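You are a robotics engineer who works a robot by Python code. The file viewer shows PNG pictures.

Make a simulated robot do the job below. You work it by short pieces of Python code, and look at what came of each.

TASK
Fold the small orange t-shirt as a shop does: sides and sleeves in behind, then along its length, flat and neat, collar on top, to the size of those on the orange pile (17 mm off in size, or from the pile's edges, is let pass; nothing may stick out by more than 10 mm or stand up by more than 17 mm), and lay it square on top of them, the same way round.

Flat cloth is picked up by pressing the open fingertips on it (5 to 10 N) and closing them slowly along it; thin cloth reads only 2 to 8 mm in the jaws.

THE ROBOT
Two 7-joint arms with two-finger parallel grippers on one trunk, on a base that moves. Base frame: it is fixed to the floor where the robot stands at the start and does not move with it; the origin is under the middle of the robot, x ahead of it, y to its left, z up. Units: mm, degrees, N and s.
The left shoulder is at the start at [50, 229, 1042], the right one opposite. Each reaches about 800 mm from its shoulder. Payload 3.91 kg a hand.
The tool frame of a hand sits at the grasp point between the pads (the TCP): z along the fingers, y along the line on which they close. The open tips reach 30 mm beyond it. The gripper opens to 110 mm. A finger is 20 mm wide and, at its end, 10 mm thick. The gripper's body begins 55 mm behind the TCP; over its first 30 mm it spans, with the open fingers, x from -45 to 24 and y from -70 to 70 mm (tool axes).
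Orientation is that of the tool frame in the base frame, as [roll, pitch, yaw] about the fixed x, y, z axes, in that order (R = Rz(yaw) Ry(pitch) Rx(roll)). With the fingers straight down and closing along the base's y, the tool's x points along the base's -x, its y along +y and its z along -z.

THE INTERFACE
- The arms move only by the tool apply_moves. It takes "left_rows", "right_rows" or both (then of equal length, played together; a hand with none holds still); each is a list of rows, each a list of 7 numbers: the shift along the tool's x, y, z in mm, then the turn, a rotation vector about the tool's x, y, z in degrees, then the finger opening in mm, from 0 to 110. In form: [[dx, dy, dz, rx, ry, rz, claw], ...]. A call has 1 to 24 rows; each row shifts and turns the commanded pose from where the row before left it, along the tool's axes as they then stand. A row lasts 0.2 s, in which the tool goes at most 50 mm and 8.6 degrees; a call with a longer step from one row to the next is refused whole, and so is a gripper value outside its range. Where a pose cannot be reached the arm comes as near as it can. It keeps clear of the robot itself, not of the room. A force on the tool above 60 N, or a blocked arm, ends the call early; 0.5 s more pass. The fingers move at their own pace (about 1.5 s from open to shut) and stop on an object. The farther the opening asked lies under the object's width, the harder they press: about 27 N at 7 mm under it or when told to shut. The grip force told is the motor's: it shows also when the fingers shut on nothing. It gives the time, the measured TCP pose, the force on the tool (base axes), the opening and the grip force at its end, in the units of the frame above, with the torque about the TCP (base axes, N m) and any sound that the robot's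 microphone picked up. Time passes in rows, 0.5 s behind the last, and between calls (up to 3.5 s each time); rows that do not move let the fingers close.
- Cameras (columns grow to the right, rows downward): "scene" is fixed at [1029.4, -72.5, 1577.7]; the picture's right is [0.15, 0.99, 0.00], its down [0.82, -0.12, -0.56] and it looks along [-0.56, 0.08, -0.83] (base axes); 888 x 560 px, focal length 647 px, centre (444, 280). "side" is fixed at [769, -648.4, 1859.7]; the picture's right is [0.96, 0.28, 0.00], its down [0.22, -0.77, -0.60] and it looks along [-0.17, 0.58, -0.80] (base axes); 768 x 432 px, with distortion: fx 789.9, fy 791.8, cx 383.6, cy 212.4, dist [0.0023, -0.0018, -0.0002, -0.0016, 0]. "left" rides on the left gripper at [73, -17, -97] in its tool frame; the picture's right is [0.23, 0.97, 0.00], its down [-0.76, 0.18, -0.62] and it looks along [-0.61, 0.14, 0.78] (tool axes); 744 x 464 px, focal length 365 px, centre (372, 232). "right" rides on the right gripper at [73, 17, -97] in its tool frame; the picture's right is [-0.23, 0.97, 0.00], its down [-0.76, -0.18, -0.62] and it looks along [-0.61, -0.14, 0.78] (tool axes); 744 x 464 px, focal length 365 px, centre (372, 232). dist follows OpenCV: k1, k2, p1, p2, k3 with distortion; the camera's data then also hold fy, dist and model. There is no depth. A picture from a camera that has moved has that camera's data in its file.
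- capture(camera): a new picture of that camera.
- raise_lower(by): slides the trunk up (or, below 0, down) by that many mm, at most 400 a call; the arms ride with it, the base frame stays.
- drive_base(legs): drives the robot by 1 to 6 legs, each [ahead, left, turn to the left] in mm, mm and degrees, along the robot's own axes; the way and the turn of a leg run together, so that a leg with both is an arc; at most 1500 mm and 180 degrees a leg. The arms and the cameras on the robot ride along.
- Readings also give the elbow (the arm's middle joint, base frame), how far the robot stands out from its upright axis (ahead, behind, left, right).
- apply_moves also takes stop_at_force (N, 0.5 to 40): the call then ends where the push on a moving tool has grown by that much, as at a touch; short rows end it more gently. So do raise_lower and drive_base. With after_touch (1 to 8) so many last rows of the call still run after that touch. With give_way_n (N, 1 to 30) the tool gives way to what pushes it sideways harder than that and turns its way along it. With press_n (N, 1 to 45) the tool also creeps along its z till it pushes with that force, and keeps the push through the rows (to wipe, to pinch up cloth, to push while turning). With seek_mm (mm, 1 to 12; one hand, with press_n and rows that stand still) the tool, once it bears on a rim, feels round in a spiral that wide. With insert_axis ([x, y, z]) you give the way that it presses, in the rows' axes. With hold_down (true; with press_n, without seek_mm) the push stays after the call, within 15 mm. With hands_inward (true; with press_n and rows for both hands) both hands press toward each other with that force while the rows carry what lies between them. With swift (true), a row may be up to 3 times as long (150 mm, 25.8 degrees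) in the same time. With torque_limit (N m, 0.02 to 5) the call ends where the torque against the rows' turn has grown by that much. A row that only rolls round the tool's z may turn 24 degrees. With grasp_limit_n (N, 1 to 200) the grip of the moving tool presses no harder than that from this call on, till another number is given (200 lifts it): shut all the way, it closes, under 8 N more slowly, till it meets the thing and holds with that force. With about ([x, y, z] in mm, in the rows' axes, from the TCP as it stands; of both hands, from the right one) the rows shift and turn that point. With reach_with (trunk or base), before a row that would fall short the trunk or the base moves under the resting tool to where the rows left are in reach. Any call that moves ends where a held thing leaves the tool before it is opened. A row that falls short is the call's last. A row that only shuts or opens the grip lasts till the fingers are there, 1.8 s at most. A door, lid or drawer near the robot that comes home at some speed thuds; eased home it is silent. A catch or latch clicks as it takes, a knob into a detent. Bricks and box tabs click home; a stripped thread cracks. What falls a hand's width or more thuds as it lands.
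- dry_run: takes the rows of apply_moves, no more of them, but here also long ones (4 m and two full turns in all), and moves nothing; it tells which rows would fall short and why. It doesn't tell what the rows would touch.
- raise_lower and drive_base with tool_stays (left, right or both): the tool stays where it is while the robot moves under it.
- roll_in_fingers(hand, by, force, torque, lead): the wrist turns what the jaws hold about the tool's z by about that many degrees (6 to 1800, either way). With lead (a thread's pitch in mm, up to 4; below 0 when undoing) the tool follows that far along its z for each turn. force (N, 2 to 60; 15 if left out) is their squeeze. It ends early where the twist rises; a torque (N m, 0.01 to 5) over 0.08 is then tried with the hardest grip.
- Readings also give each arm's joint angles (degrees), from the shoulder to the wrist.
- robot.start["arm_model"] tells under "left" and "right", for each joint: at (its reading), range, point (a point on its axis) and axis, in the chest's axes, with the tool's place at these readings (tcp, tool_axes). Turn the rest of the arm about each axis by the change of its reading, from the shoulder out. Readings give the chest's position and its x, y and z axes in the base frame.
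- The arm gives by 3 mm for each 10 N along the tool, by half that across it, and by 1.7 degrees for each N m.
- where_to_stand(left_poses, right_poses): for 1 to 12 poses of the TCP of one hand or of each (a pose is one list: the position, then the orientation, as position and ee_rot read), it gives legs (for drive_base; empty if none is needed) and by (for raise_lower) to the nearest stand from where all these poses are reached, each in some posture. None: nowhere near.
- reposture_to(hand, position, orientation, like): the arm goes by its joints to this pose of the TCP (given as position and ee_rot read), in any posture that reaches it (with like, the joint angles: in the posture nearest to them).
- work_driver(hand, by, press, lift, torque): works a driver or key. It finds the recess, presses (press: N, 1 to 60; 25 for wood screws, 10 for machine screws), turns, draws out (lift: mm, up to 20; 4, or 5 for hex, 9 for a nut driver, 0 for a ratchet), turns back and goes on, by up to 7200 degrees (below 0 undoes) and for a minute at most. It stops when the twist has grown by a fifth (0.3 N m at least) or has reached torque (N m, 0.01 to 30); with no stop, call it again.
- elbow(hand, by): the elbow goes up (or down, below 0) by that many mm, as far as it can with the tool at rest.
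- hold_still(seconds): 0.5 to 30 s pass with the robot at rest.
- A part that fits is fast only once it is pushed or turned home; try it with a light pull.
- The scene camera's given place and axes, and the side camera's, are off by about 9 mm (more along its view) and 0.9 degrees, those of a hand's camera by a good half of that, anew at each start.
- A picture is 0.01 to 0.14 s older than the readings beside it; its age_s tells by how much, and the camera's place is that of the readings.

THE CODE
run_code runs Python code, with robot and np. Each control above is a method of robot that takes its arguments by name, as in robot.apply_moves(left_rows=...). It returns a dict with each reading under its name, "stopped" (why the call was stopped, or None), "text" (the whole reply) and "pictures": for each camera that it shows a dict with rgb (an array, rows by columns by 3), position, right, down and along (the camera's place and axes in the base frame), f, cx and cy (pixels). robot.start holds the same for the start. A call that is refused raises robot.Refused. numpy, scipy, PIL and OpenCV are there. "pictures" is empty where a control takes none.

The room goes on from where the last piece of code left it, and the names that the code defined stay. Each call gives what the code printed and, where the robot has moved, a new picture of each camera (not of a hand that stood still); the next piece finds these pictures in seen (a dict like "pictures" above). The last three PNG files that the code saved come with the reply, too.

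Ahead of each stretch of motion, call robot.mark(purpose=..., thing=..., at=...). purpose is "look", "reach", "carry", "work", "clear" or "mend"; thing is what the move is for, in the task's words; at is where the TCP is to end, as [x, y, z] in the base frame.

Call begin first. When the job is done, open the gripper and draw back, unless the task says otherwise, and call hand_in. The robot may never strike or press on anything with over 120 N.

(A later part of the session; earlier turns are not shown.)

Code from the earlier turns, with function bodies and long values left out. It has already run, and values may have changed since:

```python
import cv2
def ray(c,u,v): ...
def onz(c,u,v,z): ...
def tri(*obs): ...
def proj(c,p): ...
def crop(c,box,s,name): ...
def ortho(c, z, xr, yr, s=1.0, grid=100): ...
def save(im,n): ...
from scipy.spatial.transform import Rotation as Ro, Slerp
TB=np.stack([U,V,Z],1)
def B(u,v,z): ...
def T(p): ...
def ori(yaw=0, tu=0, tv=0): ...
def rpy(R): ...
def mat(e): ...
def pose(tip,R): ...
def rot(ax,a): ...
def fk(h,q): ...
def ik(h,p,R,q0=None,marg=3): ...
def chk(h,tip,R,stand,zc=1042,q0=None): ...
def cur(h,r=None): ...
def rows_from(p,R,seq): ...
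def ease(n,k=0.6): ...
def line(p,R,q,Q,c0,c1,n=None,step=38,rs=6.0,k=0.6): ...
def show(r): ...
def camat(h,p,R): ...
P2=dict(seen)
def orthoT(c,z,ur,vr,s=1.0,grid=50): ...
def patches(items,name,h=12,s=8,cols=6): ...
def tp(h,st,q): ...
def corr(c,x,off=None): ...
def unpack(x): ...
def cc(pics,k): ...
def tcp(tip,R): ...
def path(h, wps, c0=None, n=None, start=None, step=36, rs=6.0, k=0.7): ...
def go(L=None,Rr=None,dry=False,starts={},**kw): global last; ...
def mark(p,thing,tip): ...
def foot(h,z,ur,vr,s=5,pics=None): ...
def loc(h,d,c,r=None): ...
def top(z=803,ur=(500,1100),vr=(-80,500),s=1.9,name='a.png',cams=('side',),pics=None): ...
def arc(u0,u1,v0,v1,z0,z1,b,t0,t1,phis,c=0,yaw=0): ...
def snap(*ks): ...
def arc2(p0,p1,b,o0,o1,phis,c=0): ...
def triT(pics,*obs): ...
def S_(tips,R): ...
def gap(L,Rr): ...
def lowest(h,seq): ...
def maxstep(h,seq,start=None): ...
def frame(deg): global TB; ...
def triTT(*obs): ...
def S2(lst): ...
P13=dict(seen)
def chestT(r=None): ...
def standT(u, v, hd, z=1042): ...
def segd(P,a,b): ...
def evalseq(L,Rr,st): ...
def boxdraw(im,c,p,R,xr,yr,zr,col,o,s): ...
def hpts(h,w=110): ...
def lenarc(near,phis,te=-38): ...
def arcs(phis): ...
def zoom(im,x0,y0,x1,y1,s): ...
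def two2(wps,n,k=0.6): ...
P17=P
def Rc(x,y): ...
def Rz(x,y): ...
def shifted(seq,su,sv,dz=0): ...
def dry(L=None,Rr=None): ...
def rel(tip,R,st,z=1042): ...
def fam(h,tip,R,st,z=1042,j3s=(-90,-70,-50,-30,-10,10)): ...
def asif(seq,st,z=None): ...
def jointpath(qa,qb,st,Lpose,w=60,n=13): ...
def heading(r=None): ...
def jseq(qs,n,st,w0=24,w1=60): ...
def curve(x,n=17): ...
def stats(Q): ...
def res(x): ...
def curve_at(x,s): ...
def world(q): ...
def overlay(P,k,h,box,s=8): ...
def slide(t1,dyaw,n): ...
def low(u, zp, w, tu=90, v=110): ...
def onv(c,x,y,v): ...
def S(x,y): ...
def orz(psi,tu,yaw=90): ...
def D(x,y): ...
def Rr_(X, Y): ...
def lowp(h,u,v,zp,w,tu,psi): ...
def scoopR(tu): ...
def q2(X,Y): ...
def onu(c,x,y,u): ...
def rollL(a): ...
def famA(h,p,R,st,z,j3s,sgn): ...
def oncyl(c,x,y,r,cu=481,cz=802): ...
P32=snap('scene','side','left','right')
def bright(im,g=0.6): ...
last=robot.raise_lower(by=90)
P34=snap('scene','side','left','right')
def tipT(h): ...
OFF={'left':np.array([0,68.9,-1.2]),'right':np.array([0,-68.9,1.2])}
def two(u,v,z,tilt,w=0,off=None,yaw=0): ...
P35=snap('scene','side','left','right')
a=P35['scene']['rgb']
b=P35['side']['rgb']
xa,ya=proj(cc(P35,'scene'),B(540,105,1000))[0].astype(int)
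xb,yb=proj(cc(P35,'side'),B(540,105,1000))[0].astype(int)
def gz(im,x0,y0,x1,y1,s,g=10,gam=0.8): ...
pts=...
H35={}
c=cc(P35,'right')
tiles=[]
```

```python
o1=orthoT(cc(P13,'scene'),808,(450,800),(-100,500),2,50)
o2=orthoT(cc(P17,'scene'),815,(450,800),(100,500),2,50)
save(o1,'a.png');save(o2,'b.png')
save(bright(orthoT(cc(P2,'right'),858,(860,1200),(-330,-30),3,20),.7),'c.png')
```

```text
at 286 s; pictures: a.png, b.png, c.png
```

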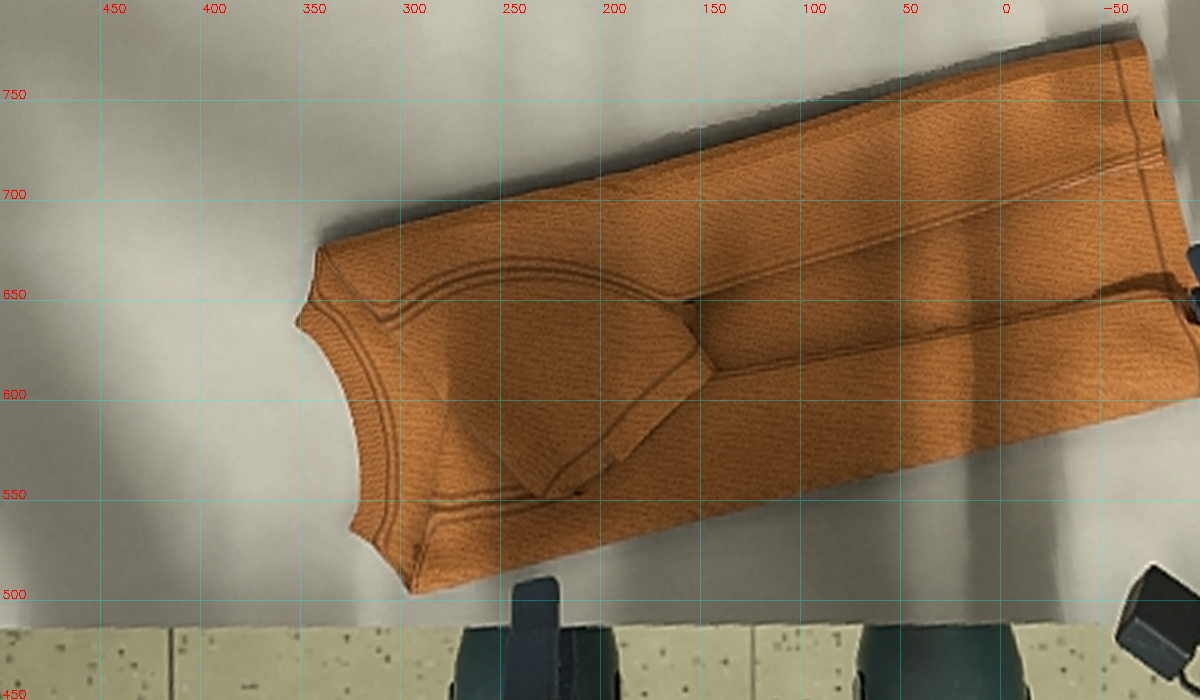

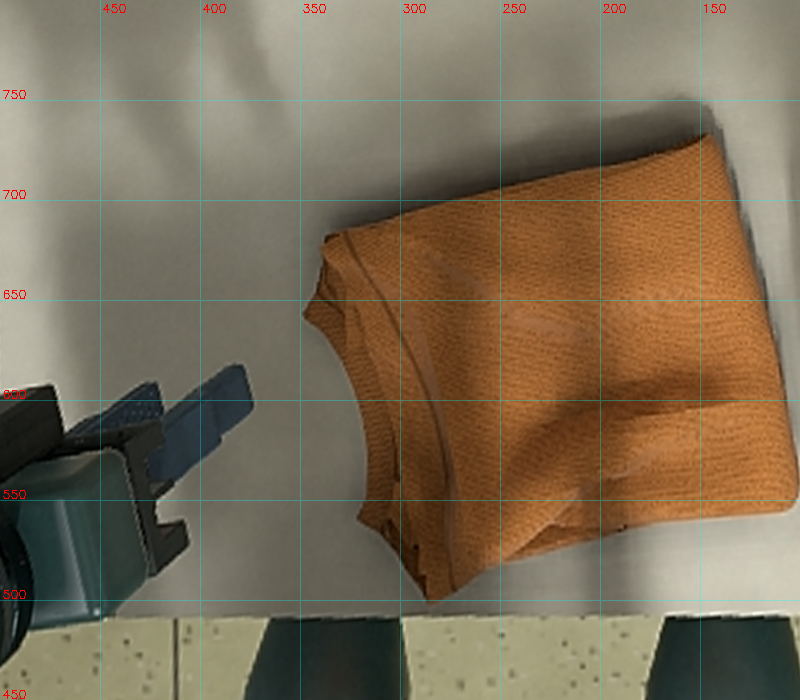

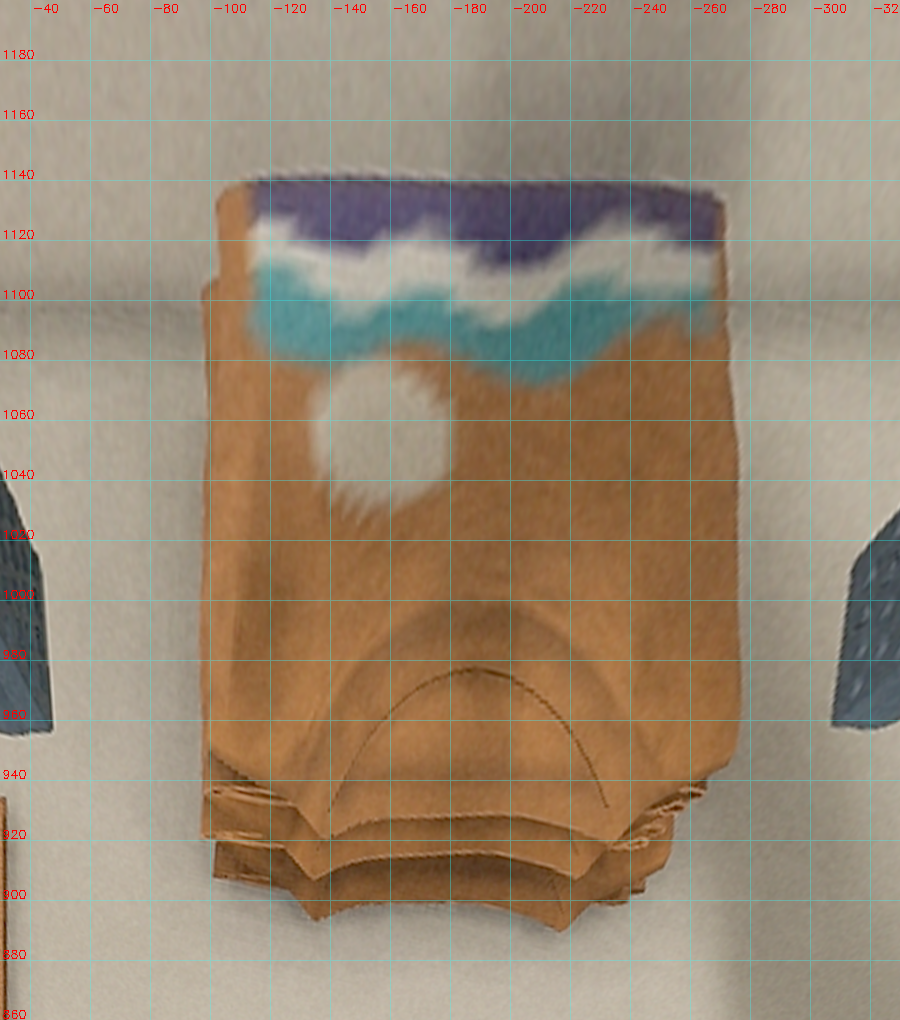

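```python
o1=bright(orthoT(cc(P32,'scene'),815,(390,660),(-30,230),3,20),.8)
o2=bright(orthoT(cc(P34,'scene'),835,(390,660),(-30,230),3,20),.8)
save(np.hstack([o1,o2]),'a.png')
c=cc(P35,'left')
for k in('foldR','foldM','foldL','colL'): print(k,proj(c,B(*H35[k][0])).round())
save(np.hstack([gz(P35['left']['rgb'],330,0,560,300,3.4,gam=.7),gz(P35['right']['rgb'],300,0,530,300,3.4,gam=.55)]),'b.png')
```

```text
foldR [[ 449. -120.]]
foldM [[444.  29.]]
foldL [[441. 172.]]
colL [[453. 136.]]
at 286 s; pictures: a.png, b.png
```

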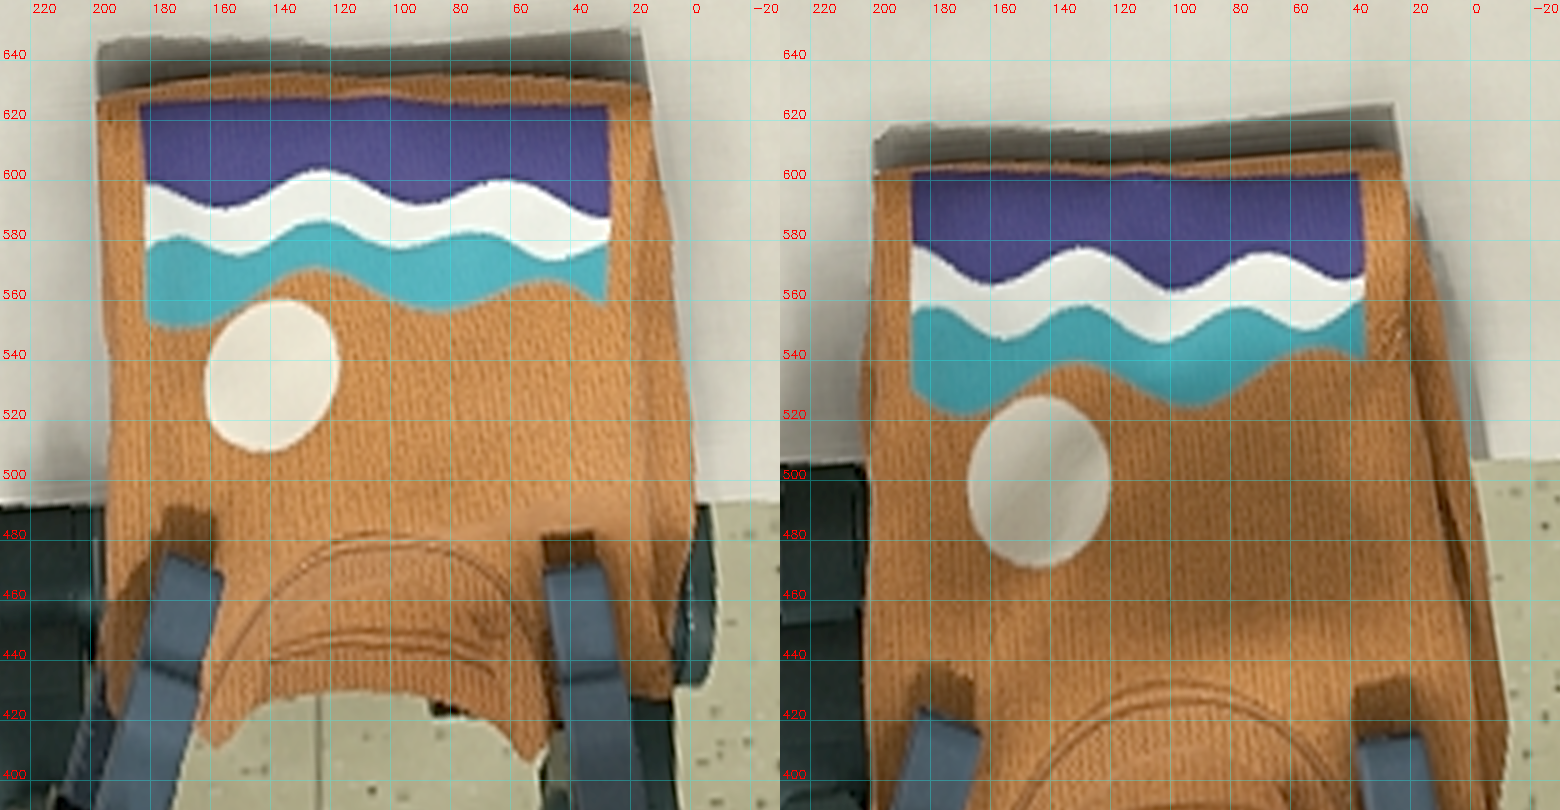

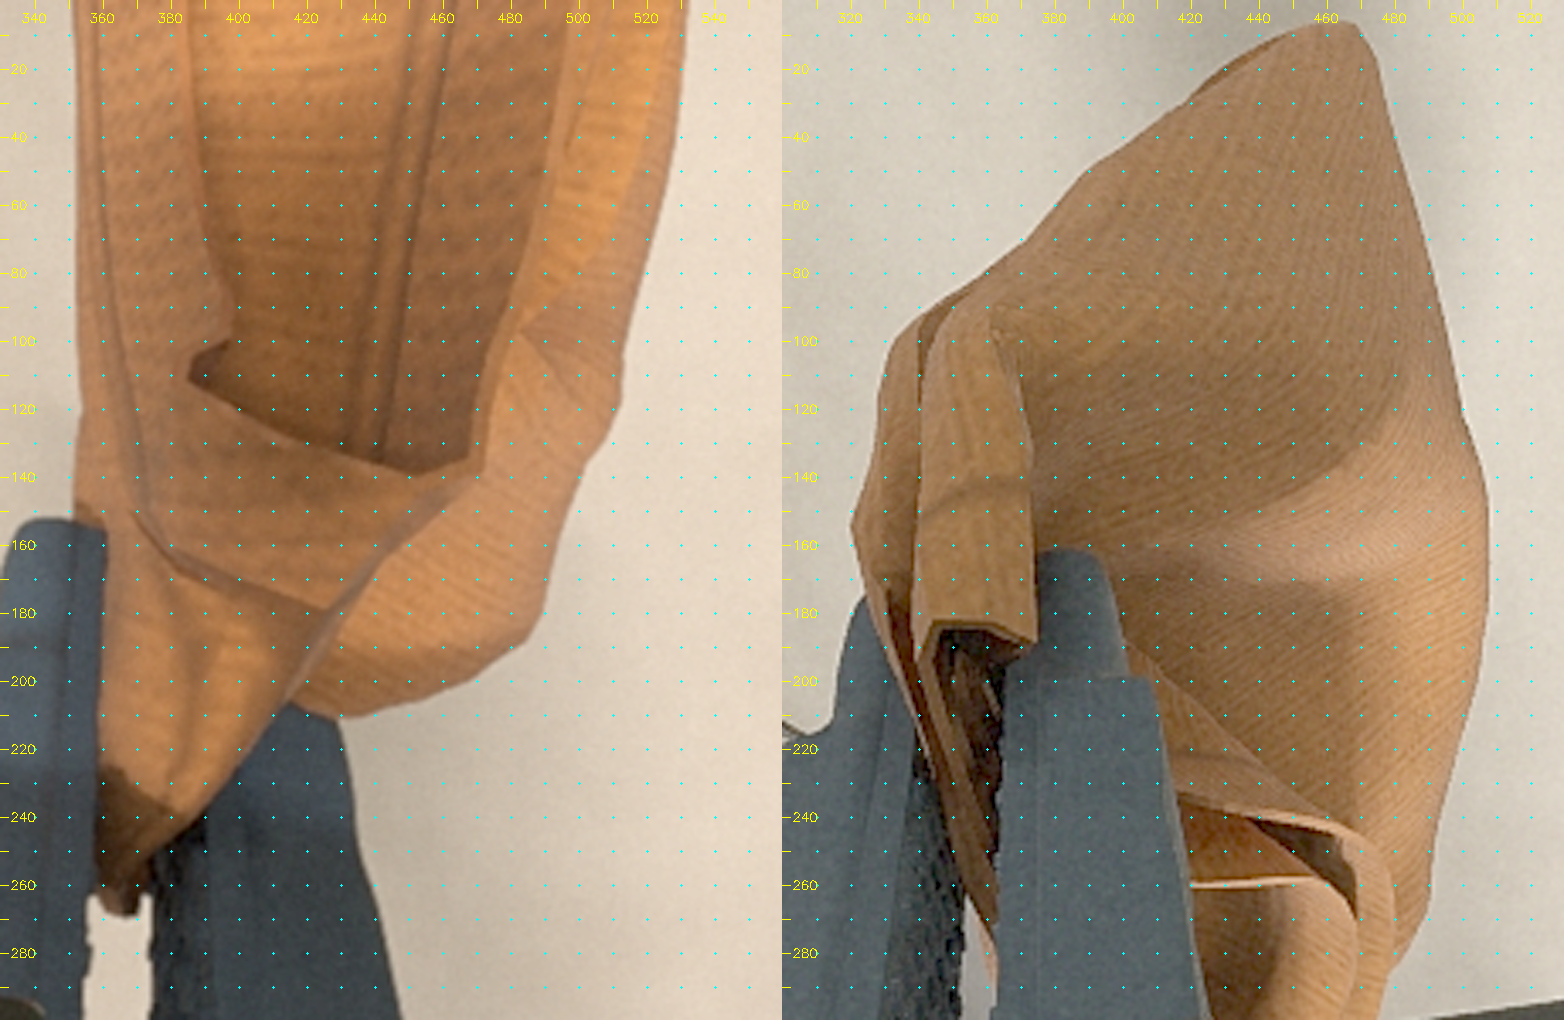

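```python
tiles=[]
for i in range(0,36):
    P=globals()['P%d'%i]
    for k in('left','right'):
        if k not in P: continue
        c=cc(P,k);q=B(800,-500,850)
        if (q-np.array(c['position']))@np.array(c['along'])<50: continue
        xy=proj(c,q)[0]
        if -20<xy[0]<764 and -20<xy[1]<400:
            t=P[k]['rgb'].copy();cv2.circle(t,tuple(int(v) for v in xy),6,(255,0,0),1);cv2.putText(t,'%d%s'%(i,k),(5,25),cv2.FONT_HERSHEY_SIMPLEX,.9,(255,0,0),2);tiles.append(t);print(i,k,xy.round(),T(c['position']).round())
tiles=tiles[:8]
if tiles:
    while len(tiles)%2: tiles.append(np.zeros_like(tiles[0]))
    save(np.vstack([np.hstack(tiles[i:i+2]) for i in range(0,len(tiles),2)]),'t.png')
```

```text
0 right [ 78. 368.] [ 277.  -35. 1173.]
1 right [ 20. 322.] [ 510.   67. 1173.]
15 right [ -7. 113.] [426. 314. 973.]
16 right [ -7. 113.] [426. 314. 973.]
20 right [449. 337.] [311. 183. 847.]
21 right [463. 346.] [344. 183. 802.]
22 right [446. 346.] [333. 182. 842.]
at 286 s; pictures: t.png
```

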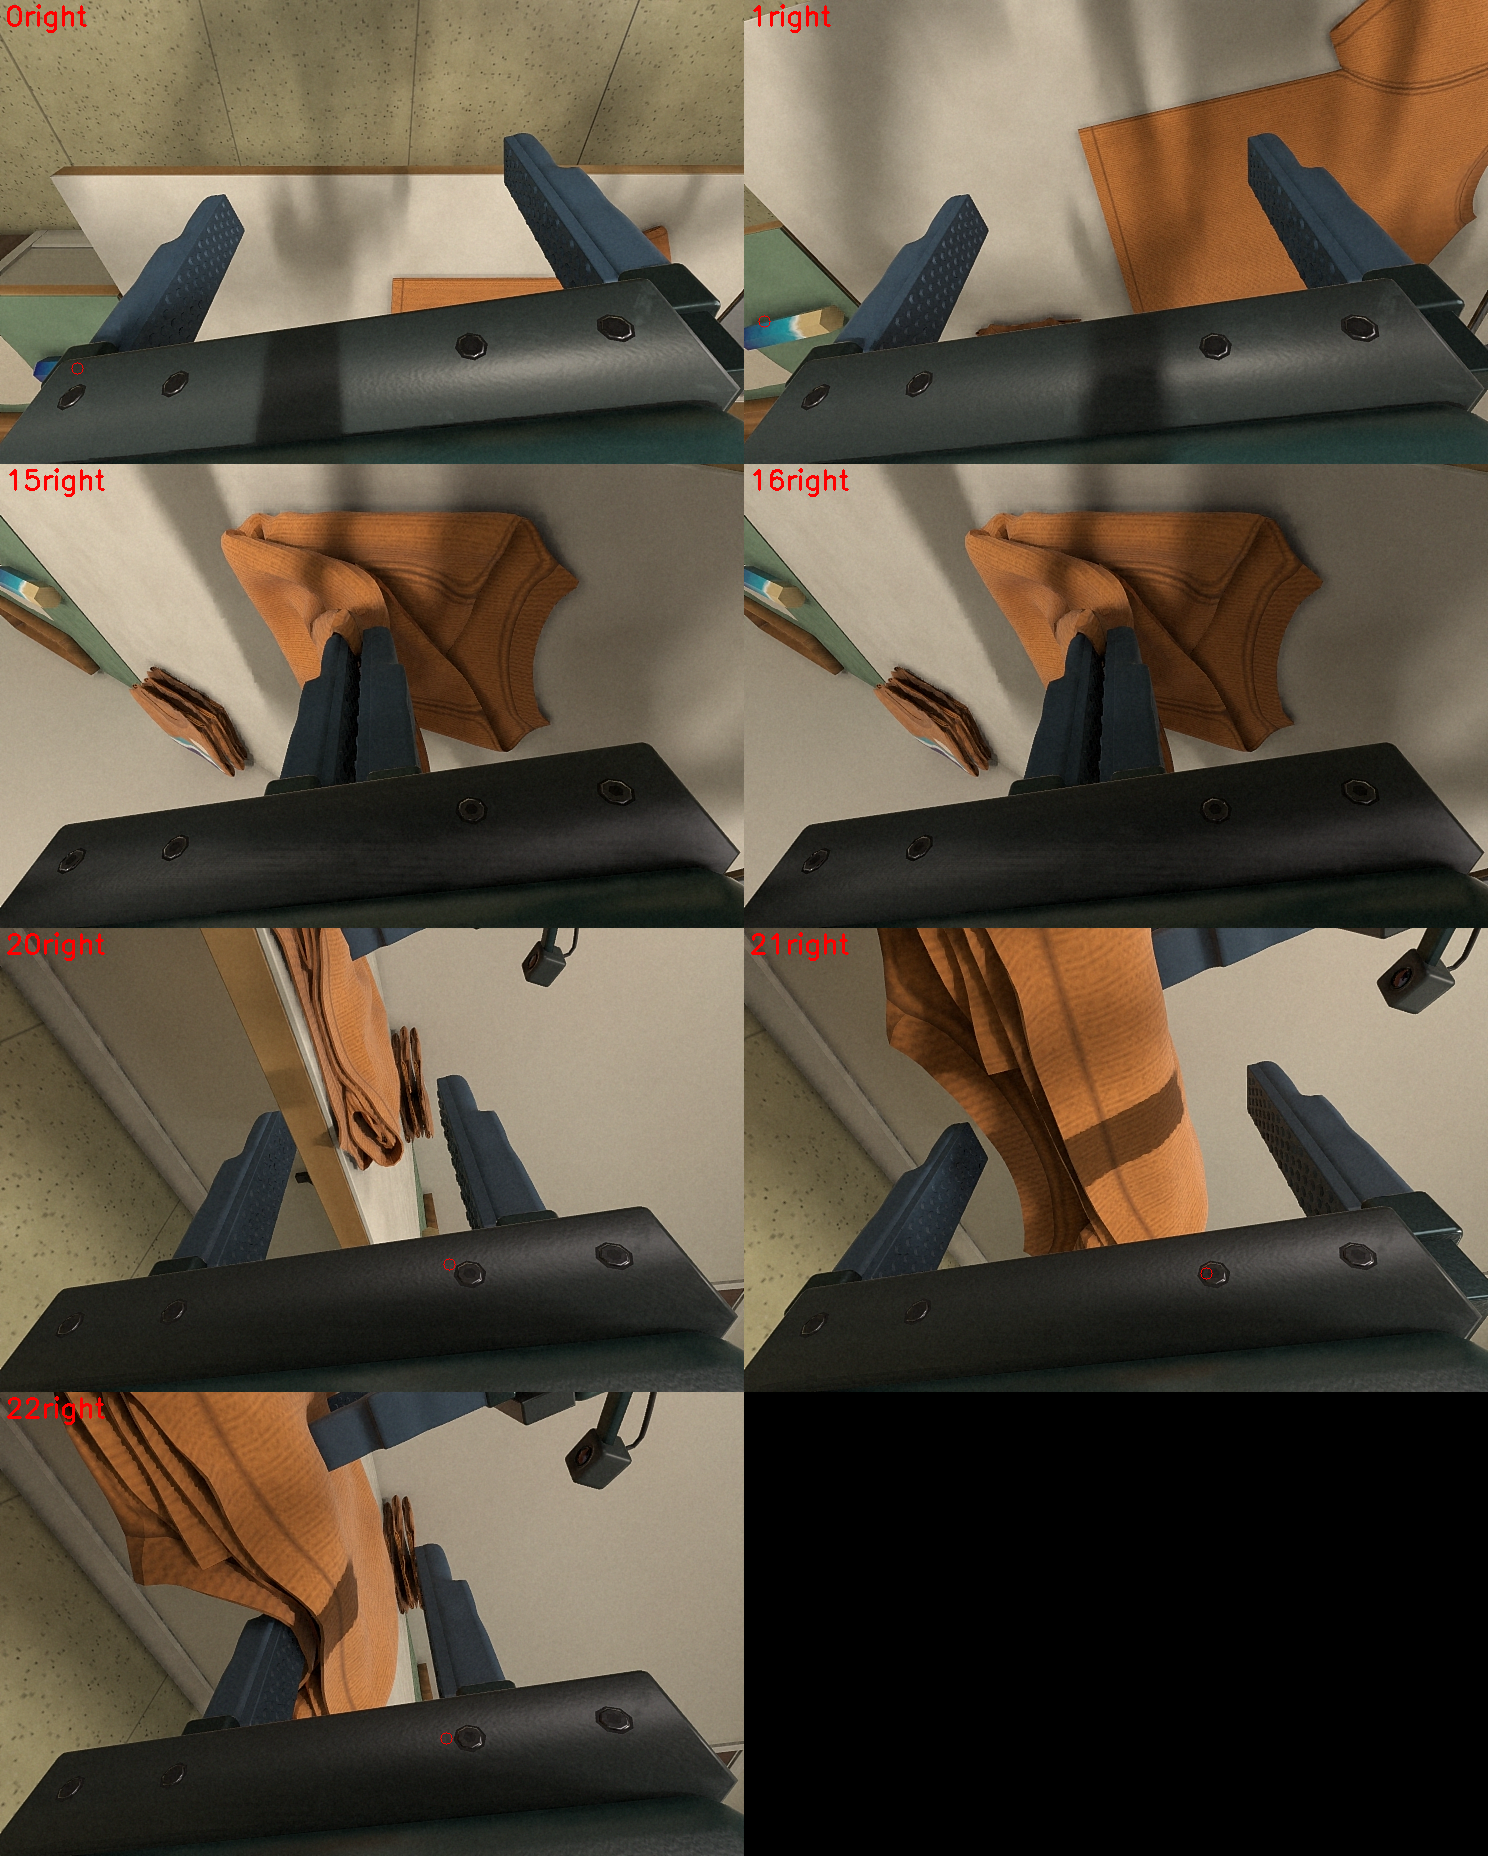

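```python
print(heading())
ch=T(last['chest position'])
hd=np.radians(heading());d=np.array([125-ch[0],-178-ch[1]]);d=np.array([[np.cos(hd),np.sin(hd)],[-np.sin(hd),np.cos(hd)]])@d
mark('carry','small orange t-shirt',(666,-173,1060))
last=robot.drive_base(legs=[[float(d[0]),float(d[1]),0]]);show(last);print(heading())
```

```text
-0.16756151529480987
t 288.9 stopped None
left tip [ 665.5 -102.5 1058.8] z [ 0.62 -0.29 -0.73] y [-0.71  0.18 -0.68] F [ 0.1  0.  -0.3] w 7.8 g 14.2 q [136.0, 34.6, -114.6, 104.1, -83.0, 52.7, -35.9]
right tip [ 666.5 -240.3 1061.7] z [ 0.66  0.12 -0.74] y [-0.74 -0.07 -0.67] F [ 0.1 -0.2 -0.3] w 7.1 g 19.0 q [111.3, 29.6, -82.0, 101.7, 74.5, -85.0, -23.8]
chest [ 124.8 -176.5 1042.3]
-0.08553445862998217
at 289 s; pictures: scene, right, left, side
```

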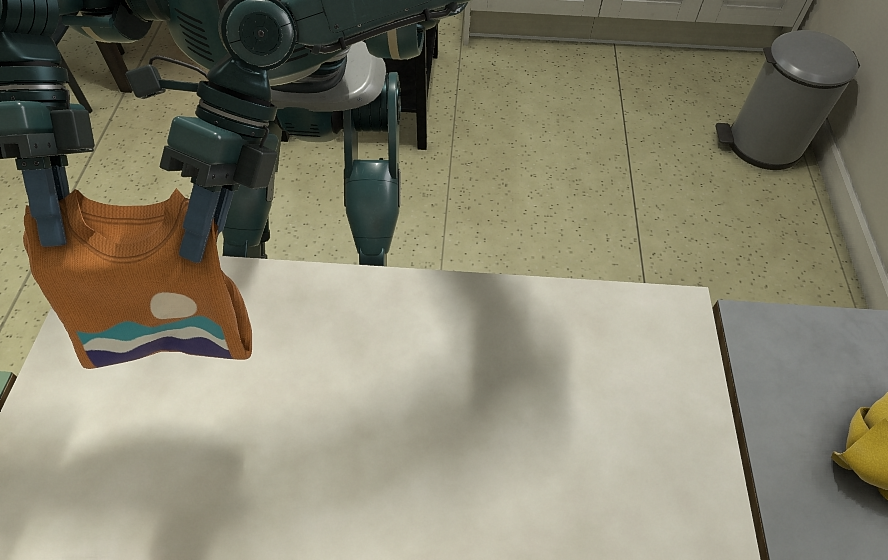

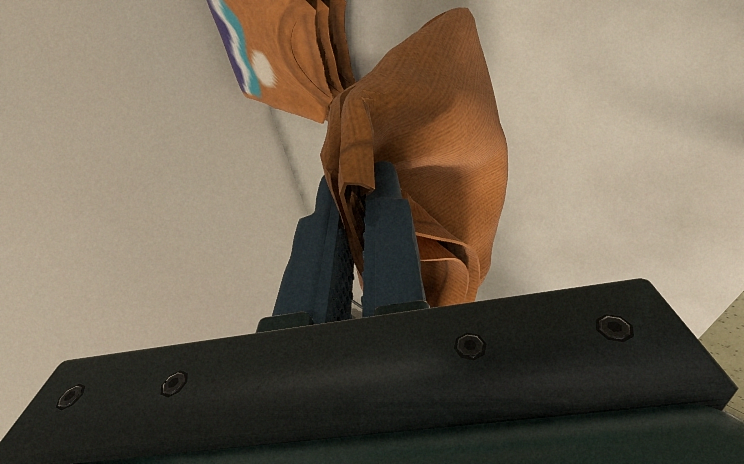

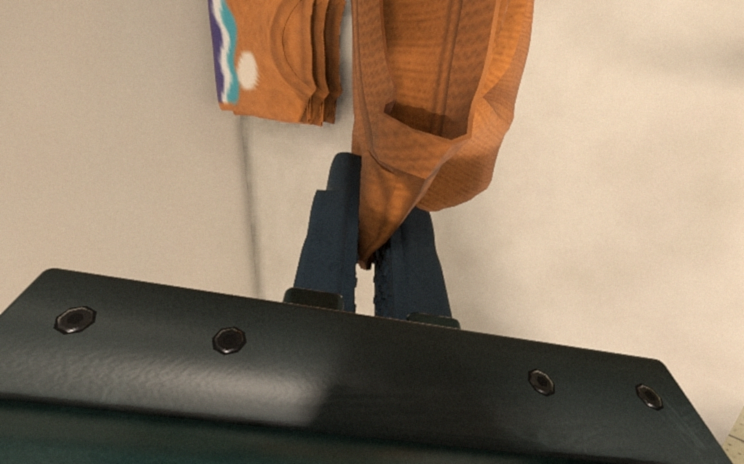

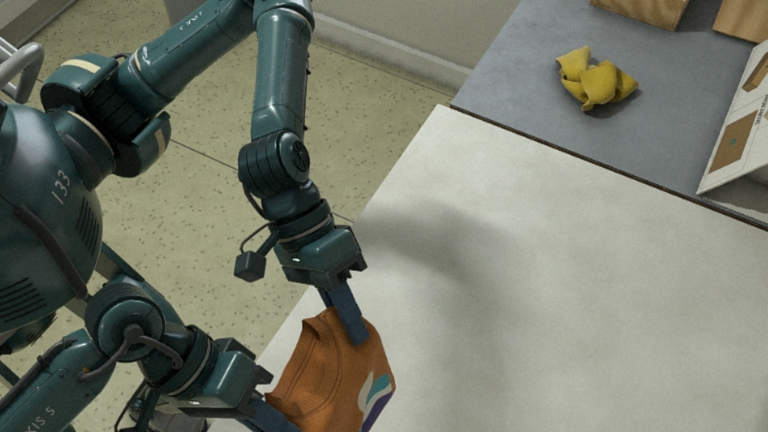

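```python
P36=snap('scene','side','left','right')
oo=[bright(orthoT(cc(P,k),858,(880,1170),(-300,-60),2.2,20),.7) for P,k in((P2,'right'),(P36,'right'),(P36,'left'))]
save(np.hstack(oo),'a.png')
save(np.hstack([gz(P36['left']['rgb'],195,0,365,140,4.6,gam=.8),gz(P36['right']['rgb'],195,0,365,140,4.6,gam=.6)]),'b.png')
save(gz(P36['scene']['rgb'],10,175,270,380,5),'c.png')
```

```text
at 289 s; pictures: a.png, b.png, c.png
```

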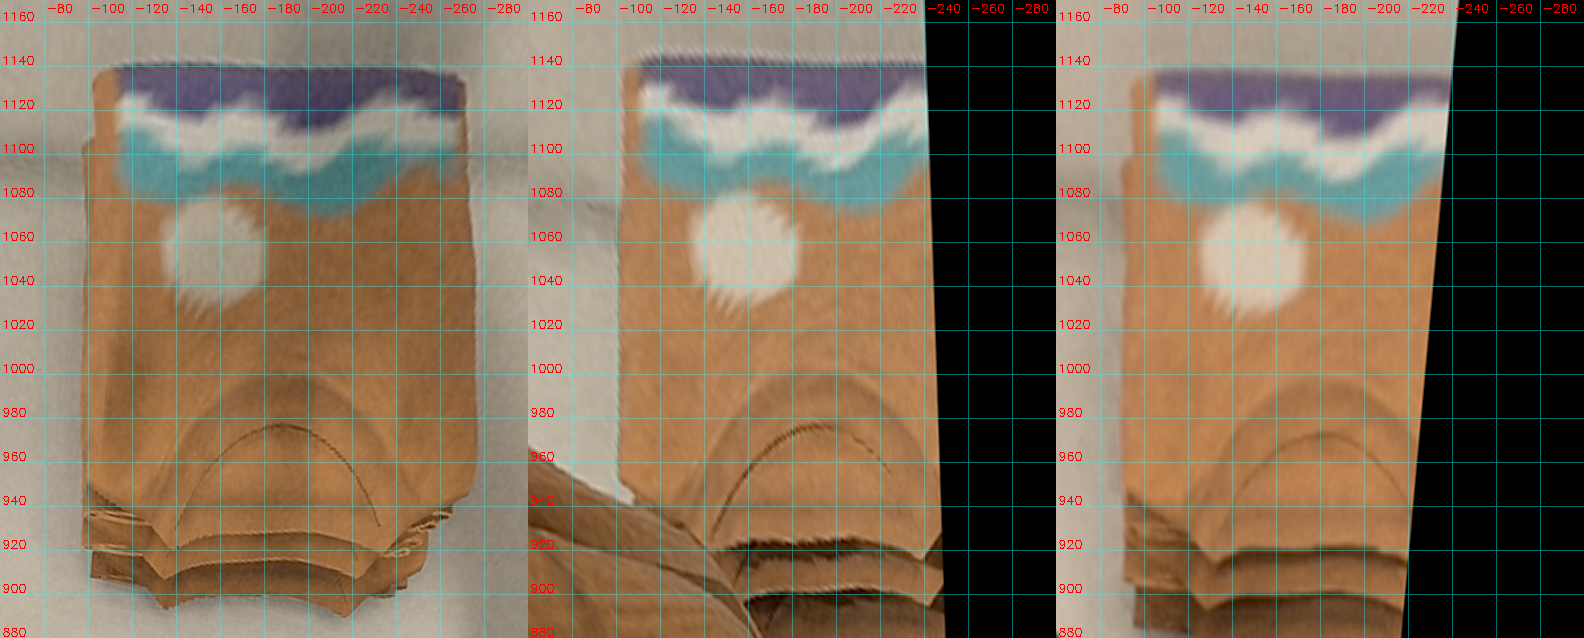

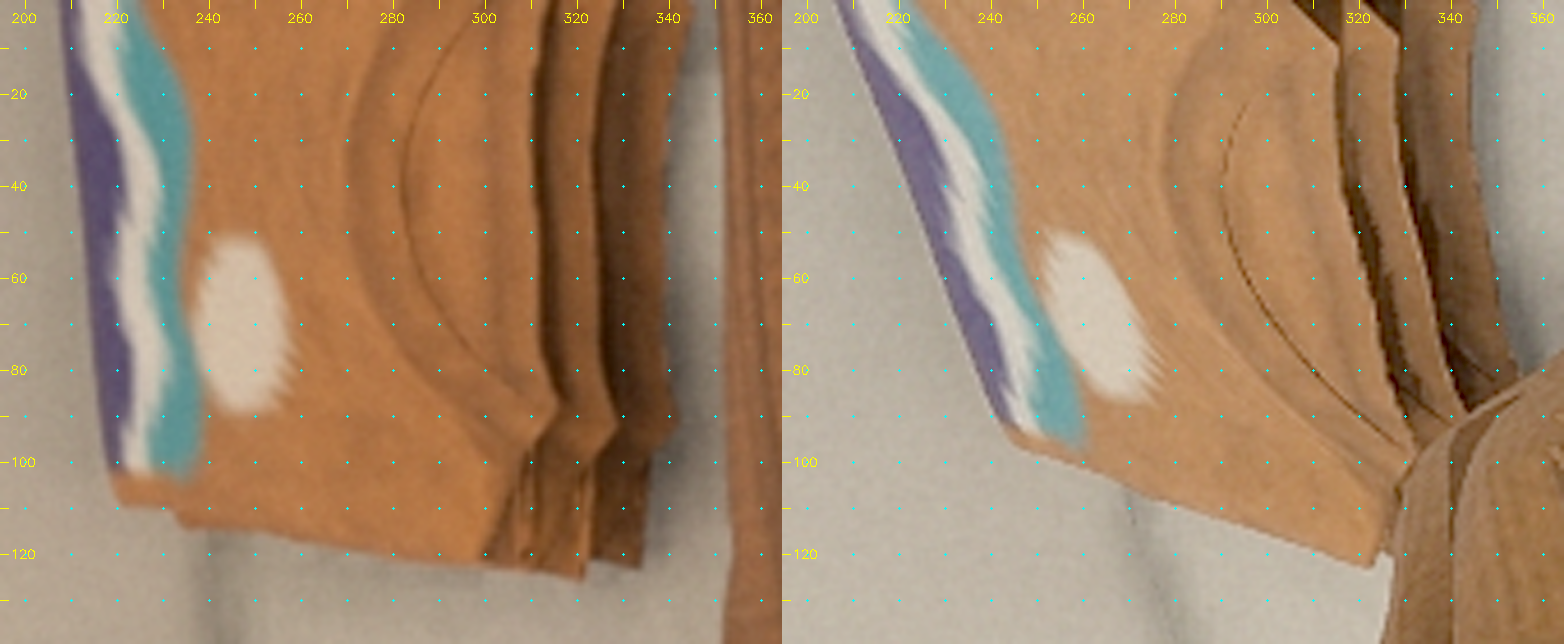

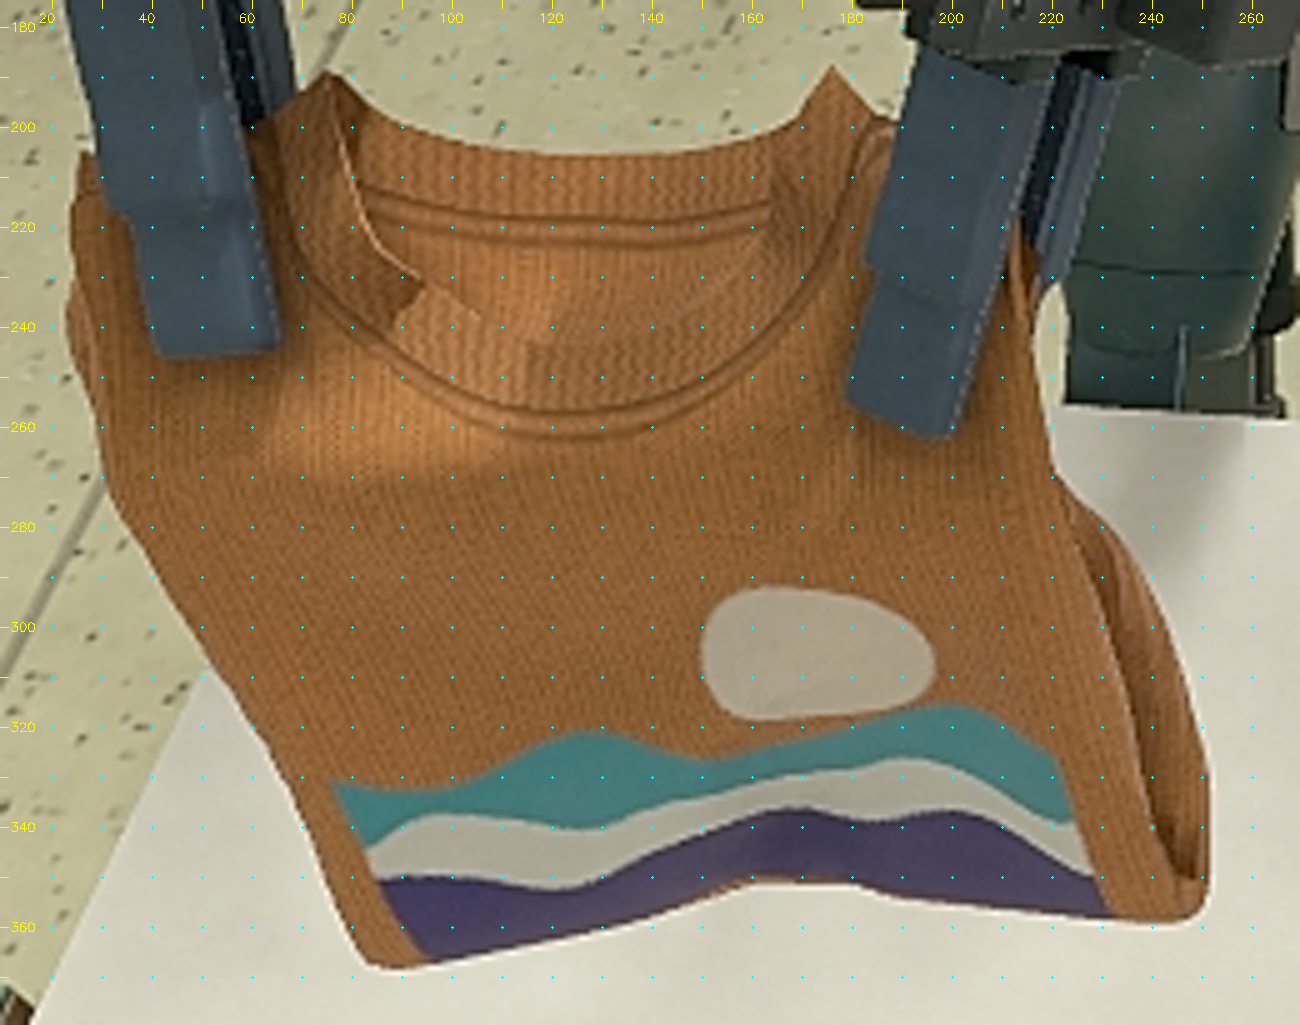

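```python
def two(u,v,z,tilt,w=0,yaw=0,rot=-2.0,spread=0):
    n=np.array([np.cos(np.radians(58)),0,np.sin(np.radians(58))])
    Q=Ro.from_euler('z',yaw,degrees=True).as_matrix()@Ro.from_euler('y',58-tilt,degrees=True).as_matrix()@Ro.from_rotvec(n*np.radians(rot)).as_matrix()
    out={}
    for h,psi,sg in(('left',-20,1),('right',8,-1)):
        R=TB@Q@TB.T@orz(psi,58);tip=np.array([u,v,z])+Q@(OFF[h]+[0,sg*spread/2,0])
        out[h]=(tip,R,w)
    return out
mark('carry','small orange t-shirt',(911,-173,1060))
last=robot.drive_base(legs=[[245,0,0]]);show(last);print(heading())
P37=snap('left','right')
if last['stopped'] is None:
    wp=[two(1040,-177,1052,42,yaw=-3,rot=-1.5),two(1096,-178,1026,42,yaw=-4)]
    L=path('left',[x['left'] for x in wp],c0=0,n=14);Rr=path('right',[x['right'] for x in wp],c0=0,n=14)
    print(gap(L,Rr))
    mark('carry','small orange t-shirt',(1096,-178,1026))
    go(L,Rr)
    P38=snap('left','right')
```

```text
t 291.1 stopped None
left tip [ 905.7 -102.7 1059. ] z [ 0.62 -0.29 -0.73] y [-0.71  0.18 -0.68] F [ 0.  -0.2 -0.3] w 7.8 g 14.4 q [136.0, 34.6, -114.6, 104.1, -83.0, 52.8, -35.9]
right tip [ 906.6 -240.3 1061.8] z [ 0.66  0.12 -0.74] y [-0.74 -0.07 -0.67] F [ 0.2  0.1 -0.1] w 7.1 g 19.3 q [111.4, 29.6, -82.0, 101.7, 74.5, -85.0, -23.8]
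chest [ 365.3 -176.9 1042.1]
-0.08553445862998217
[43. 43. 43. 43. 43. 43. 43. 43. 43. 43. 43. 43. 43. 43.]
t 295.0 stopped None
left tip [1102.2 -110.  1022.8] z [ 0.59 -0.36 -0.72] y [-0.69  0.23 -0.68] F [-0.2 -0.1 -0.2] w 7.8 g 14.7 q [109.5, 13.1, -104.6, 44.6, -68.8, 52.9, -81.7]
right tip [1090.9 -246.9 1028.8] z [ 0.67  0.04 -0.74] y [-0.74 -0.02 -0.67] F [-0.5  0.1  0.3] w 7.1 g 18.5 q [103.9, 9.2, -85.5, 50.0, 70.2, -70.8, -48.8]
chest [ 365.6 -176.9 1042.2]
  > left joints allow a turn about the tool's z of: [90.0, -270.0]
  > right joints allow a turn about the tool's z of: [230.0, -120.0]
at 296 s; pictures: scene, right, left, side
```

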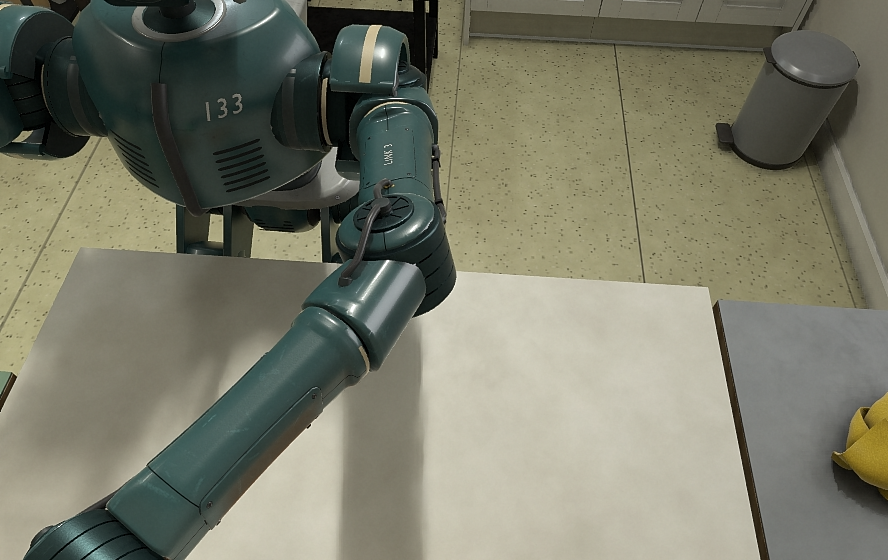

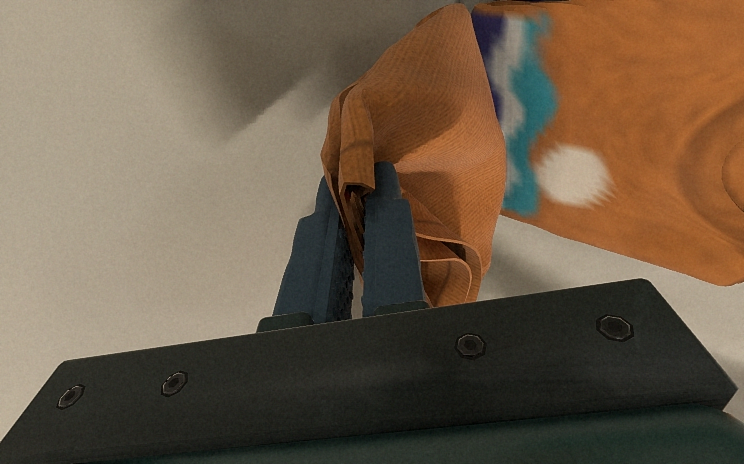

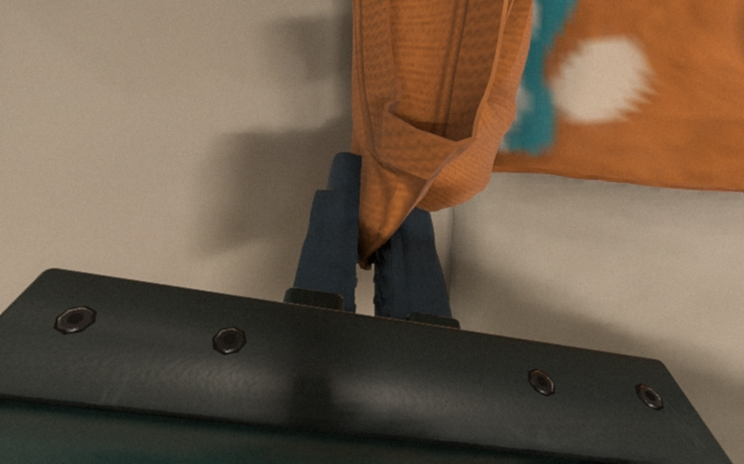

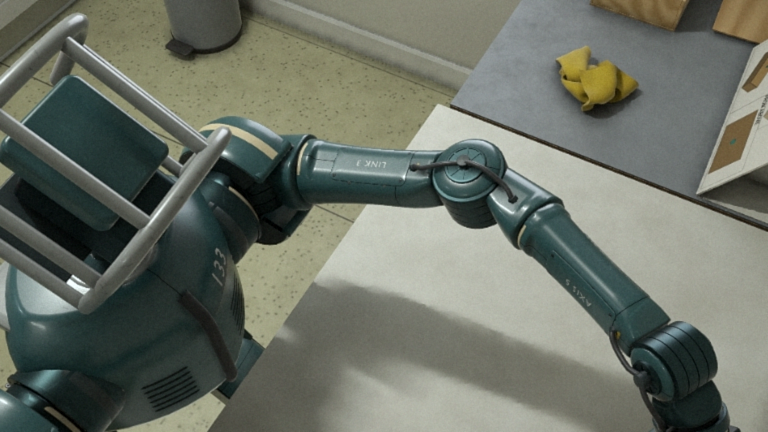

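```python
oo=[bright(orthoT(cc(P,k),zz,(900,1200),(-310,-50),2,20),.7) for P,k,zz in((P38,'right',860),(P38,'left',860),(P37,'left',860))]
save(np.hstack(oo),'a.png')
for k in('left','right'): print(k,T(cc(P38,k)['position']).round())
oo=[bright(orthoT(cc(P,k),zz,(900,1200),(-310,-50),2,20),.7) for P,k,zz in((P38,'right',885),(P38,'left',885))]
save(np.hstack(oo),'b.png')
```

```text
left [1009. -134. 1130.]
right [ 994. -327. 1107.]
at 296 s; pictures: a.png, b.png
```

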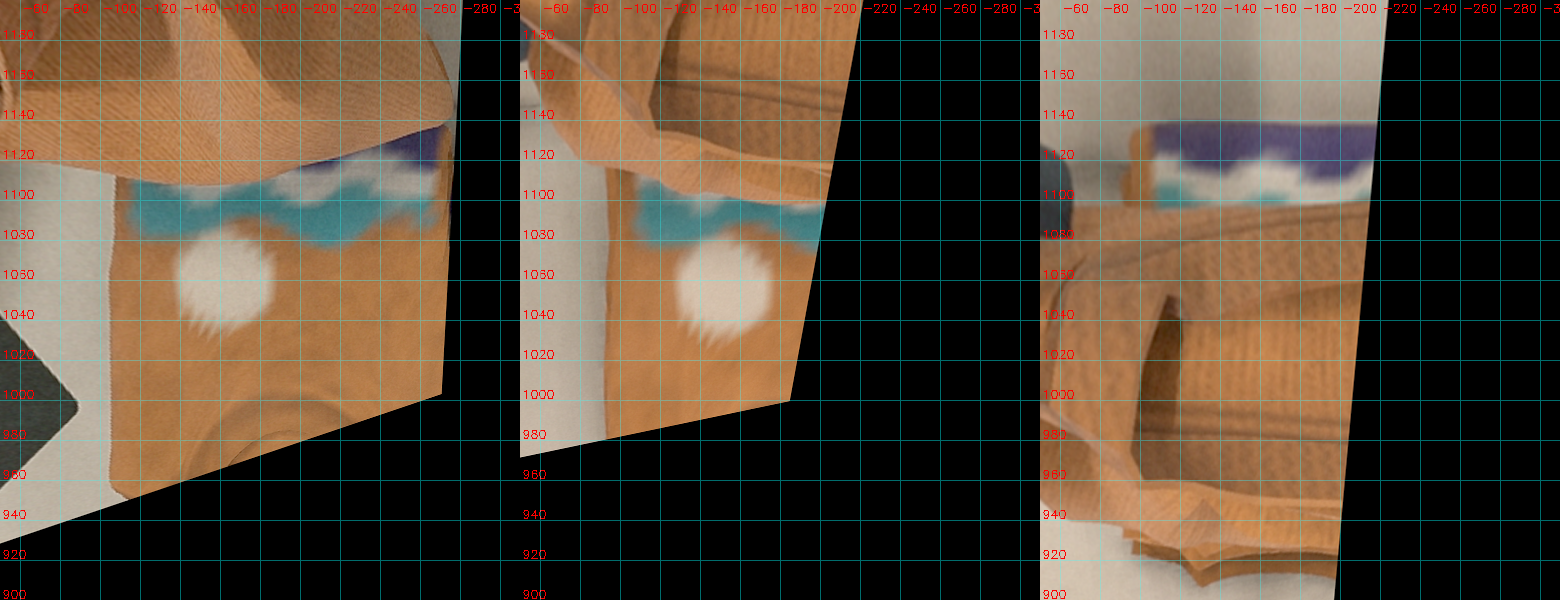

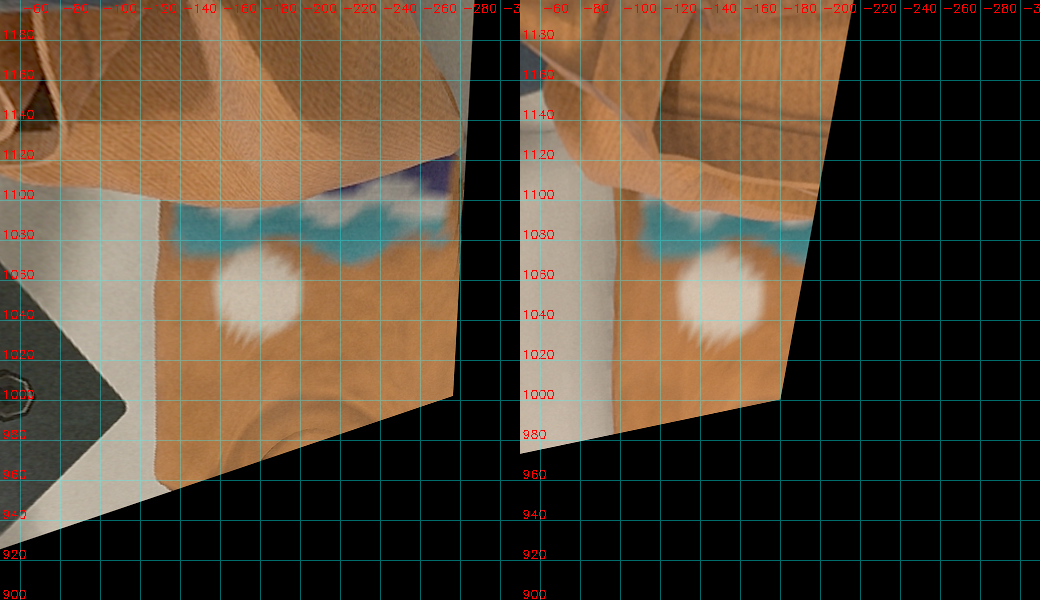

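```python
wp=[two(1090,-176,1006,43,yaw=-4),two(1062,-175.5,982,47,yaw=-2.5),two(1026,-174.5,950,54,yaw=-1)]
L=path('left',[x['left'] for x in wp],c0=0,n=14);Rr=path('right',[x['right'] for x in wp],c0=0,n=14)
for tl in (66,70,75,80):
    w2=[two(1000,-173,912,62),two(985,-179.5,875,tl)]
    L2=[(tcp(*x['left'][:2]),x['left'][1],0) for x in w2];R2=[(tcp(*x['right'][:2]),x['right'][1],0) for x in w2]
    print(tl,dry([L[-1]]+L2,[Rr[-1]]+R2)[:200],gap(L2,R2),lowest('left',L2),lowest('right',R2))
mark('carry','small orange t-shirt',(1026,-174.5,950))
go(L,Rr)
P39=snap('left','right')
```

```text
66 every row is in reach [43. 43.] [889.2 844.8] [893.9 849.2]
70 left hand would fall short: row 3 (row 3: joint 5 at its end (1 is at the shoulder); short by 10.0 mm and 2.0 degrees; another posture of the arm reaches the last pose; with reach_with the robot looks [43. 43.] [889.2 837.6] [893.9 841.6]
75 left hand would fall short: row 3 (row 3: joint 5 at its end (1 is at the shoulder); short by 22.0 mm and 6.0 degrees; another posture of the arm reaches the last pose; with reach_with the robot looks [43. 43.] [889.2 828.9] [893.9 832.3]
80 left hand would fall short: row 3 (row 3: joint 5 at its end (1 is at the shoulder); short by 30.0 mm and 11.0 degrees; another posture of the arm reaches the last pose; with reach_with the robot look [43. 43.] [889.2 820.5] [893.9 823.4]
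t 298.8 stopped None
left tip [1029.5 -105.5  947.6] z [ 0.74 -0.34 -0.58] y [-0.55  0.19 -0.81] F [-0.   0.2  0. ] w 7.8 g 14.3 q [117.7, 27.6, -124.3, 90.1, -113.1, 28.2, -25.8]
right tip [1021.9 -242.7  952.5] z [ 0.8   0.07 -0.59] y [-0.59 -0.06 -0.81] F [-0.1 -0.  -0.1] w 7.1 g 18.7 q [98.1, 25.5, -93.6, 90.9, 47.4, -66.2, -19.3]
chest [ 365.7 -176.9 1042. ]
  > left joints allow a turn about the tool's z of: [170.0, -260.0]
  > right joints allow a turn about the tool's z of: [250.0, -180.0]
at 299 s; pictures: scene, right, left, side
```

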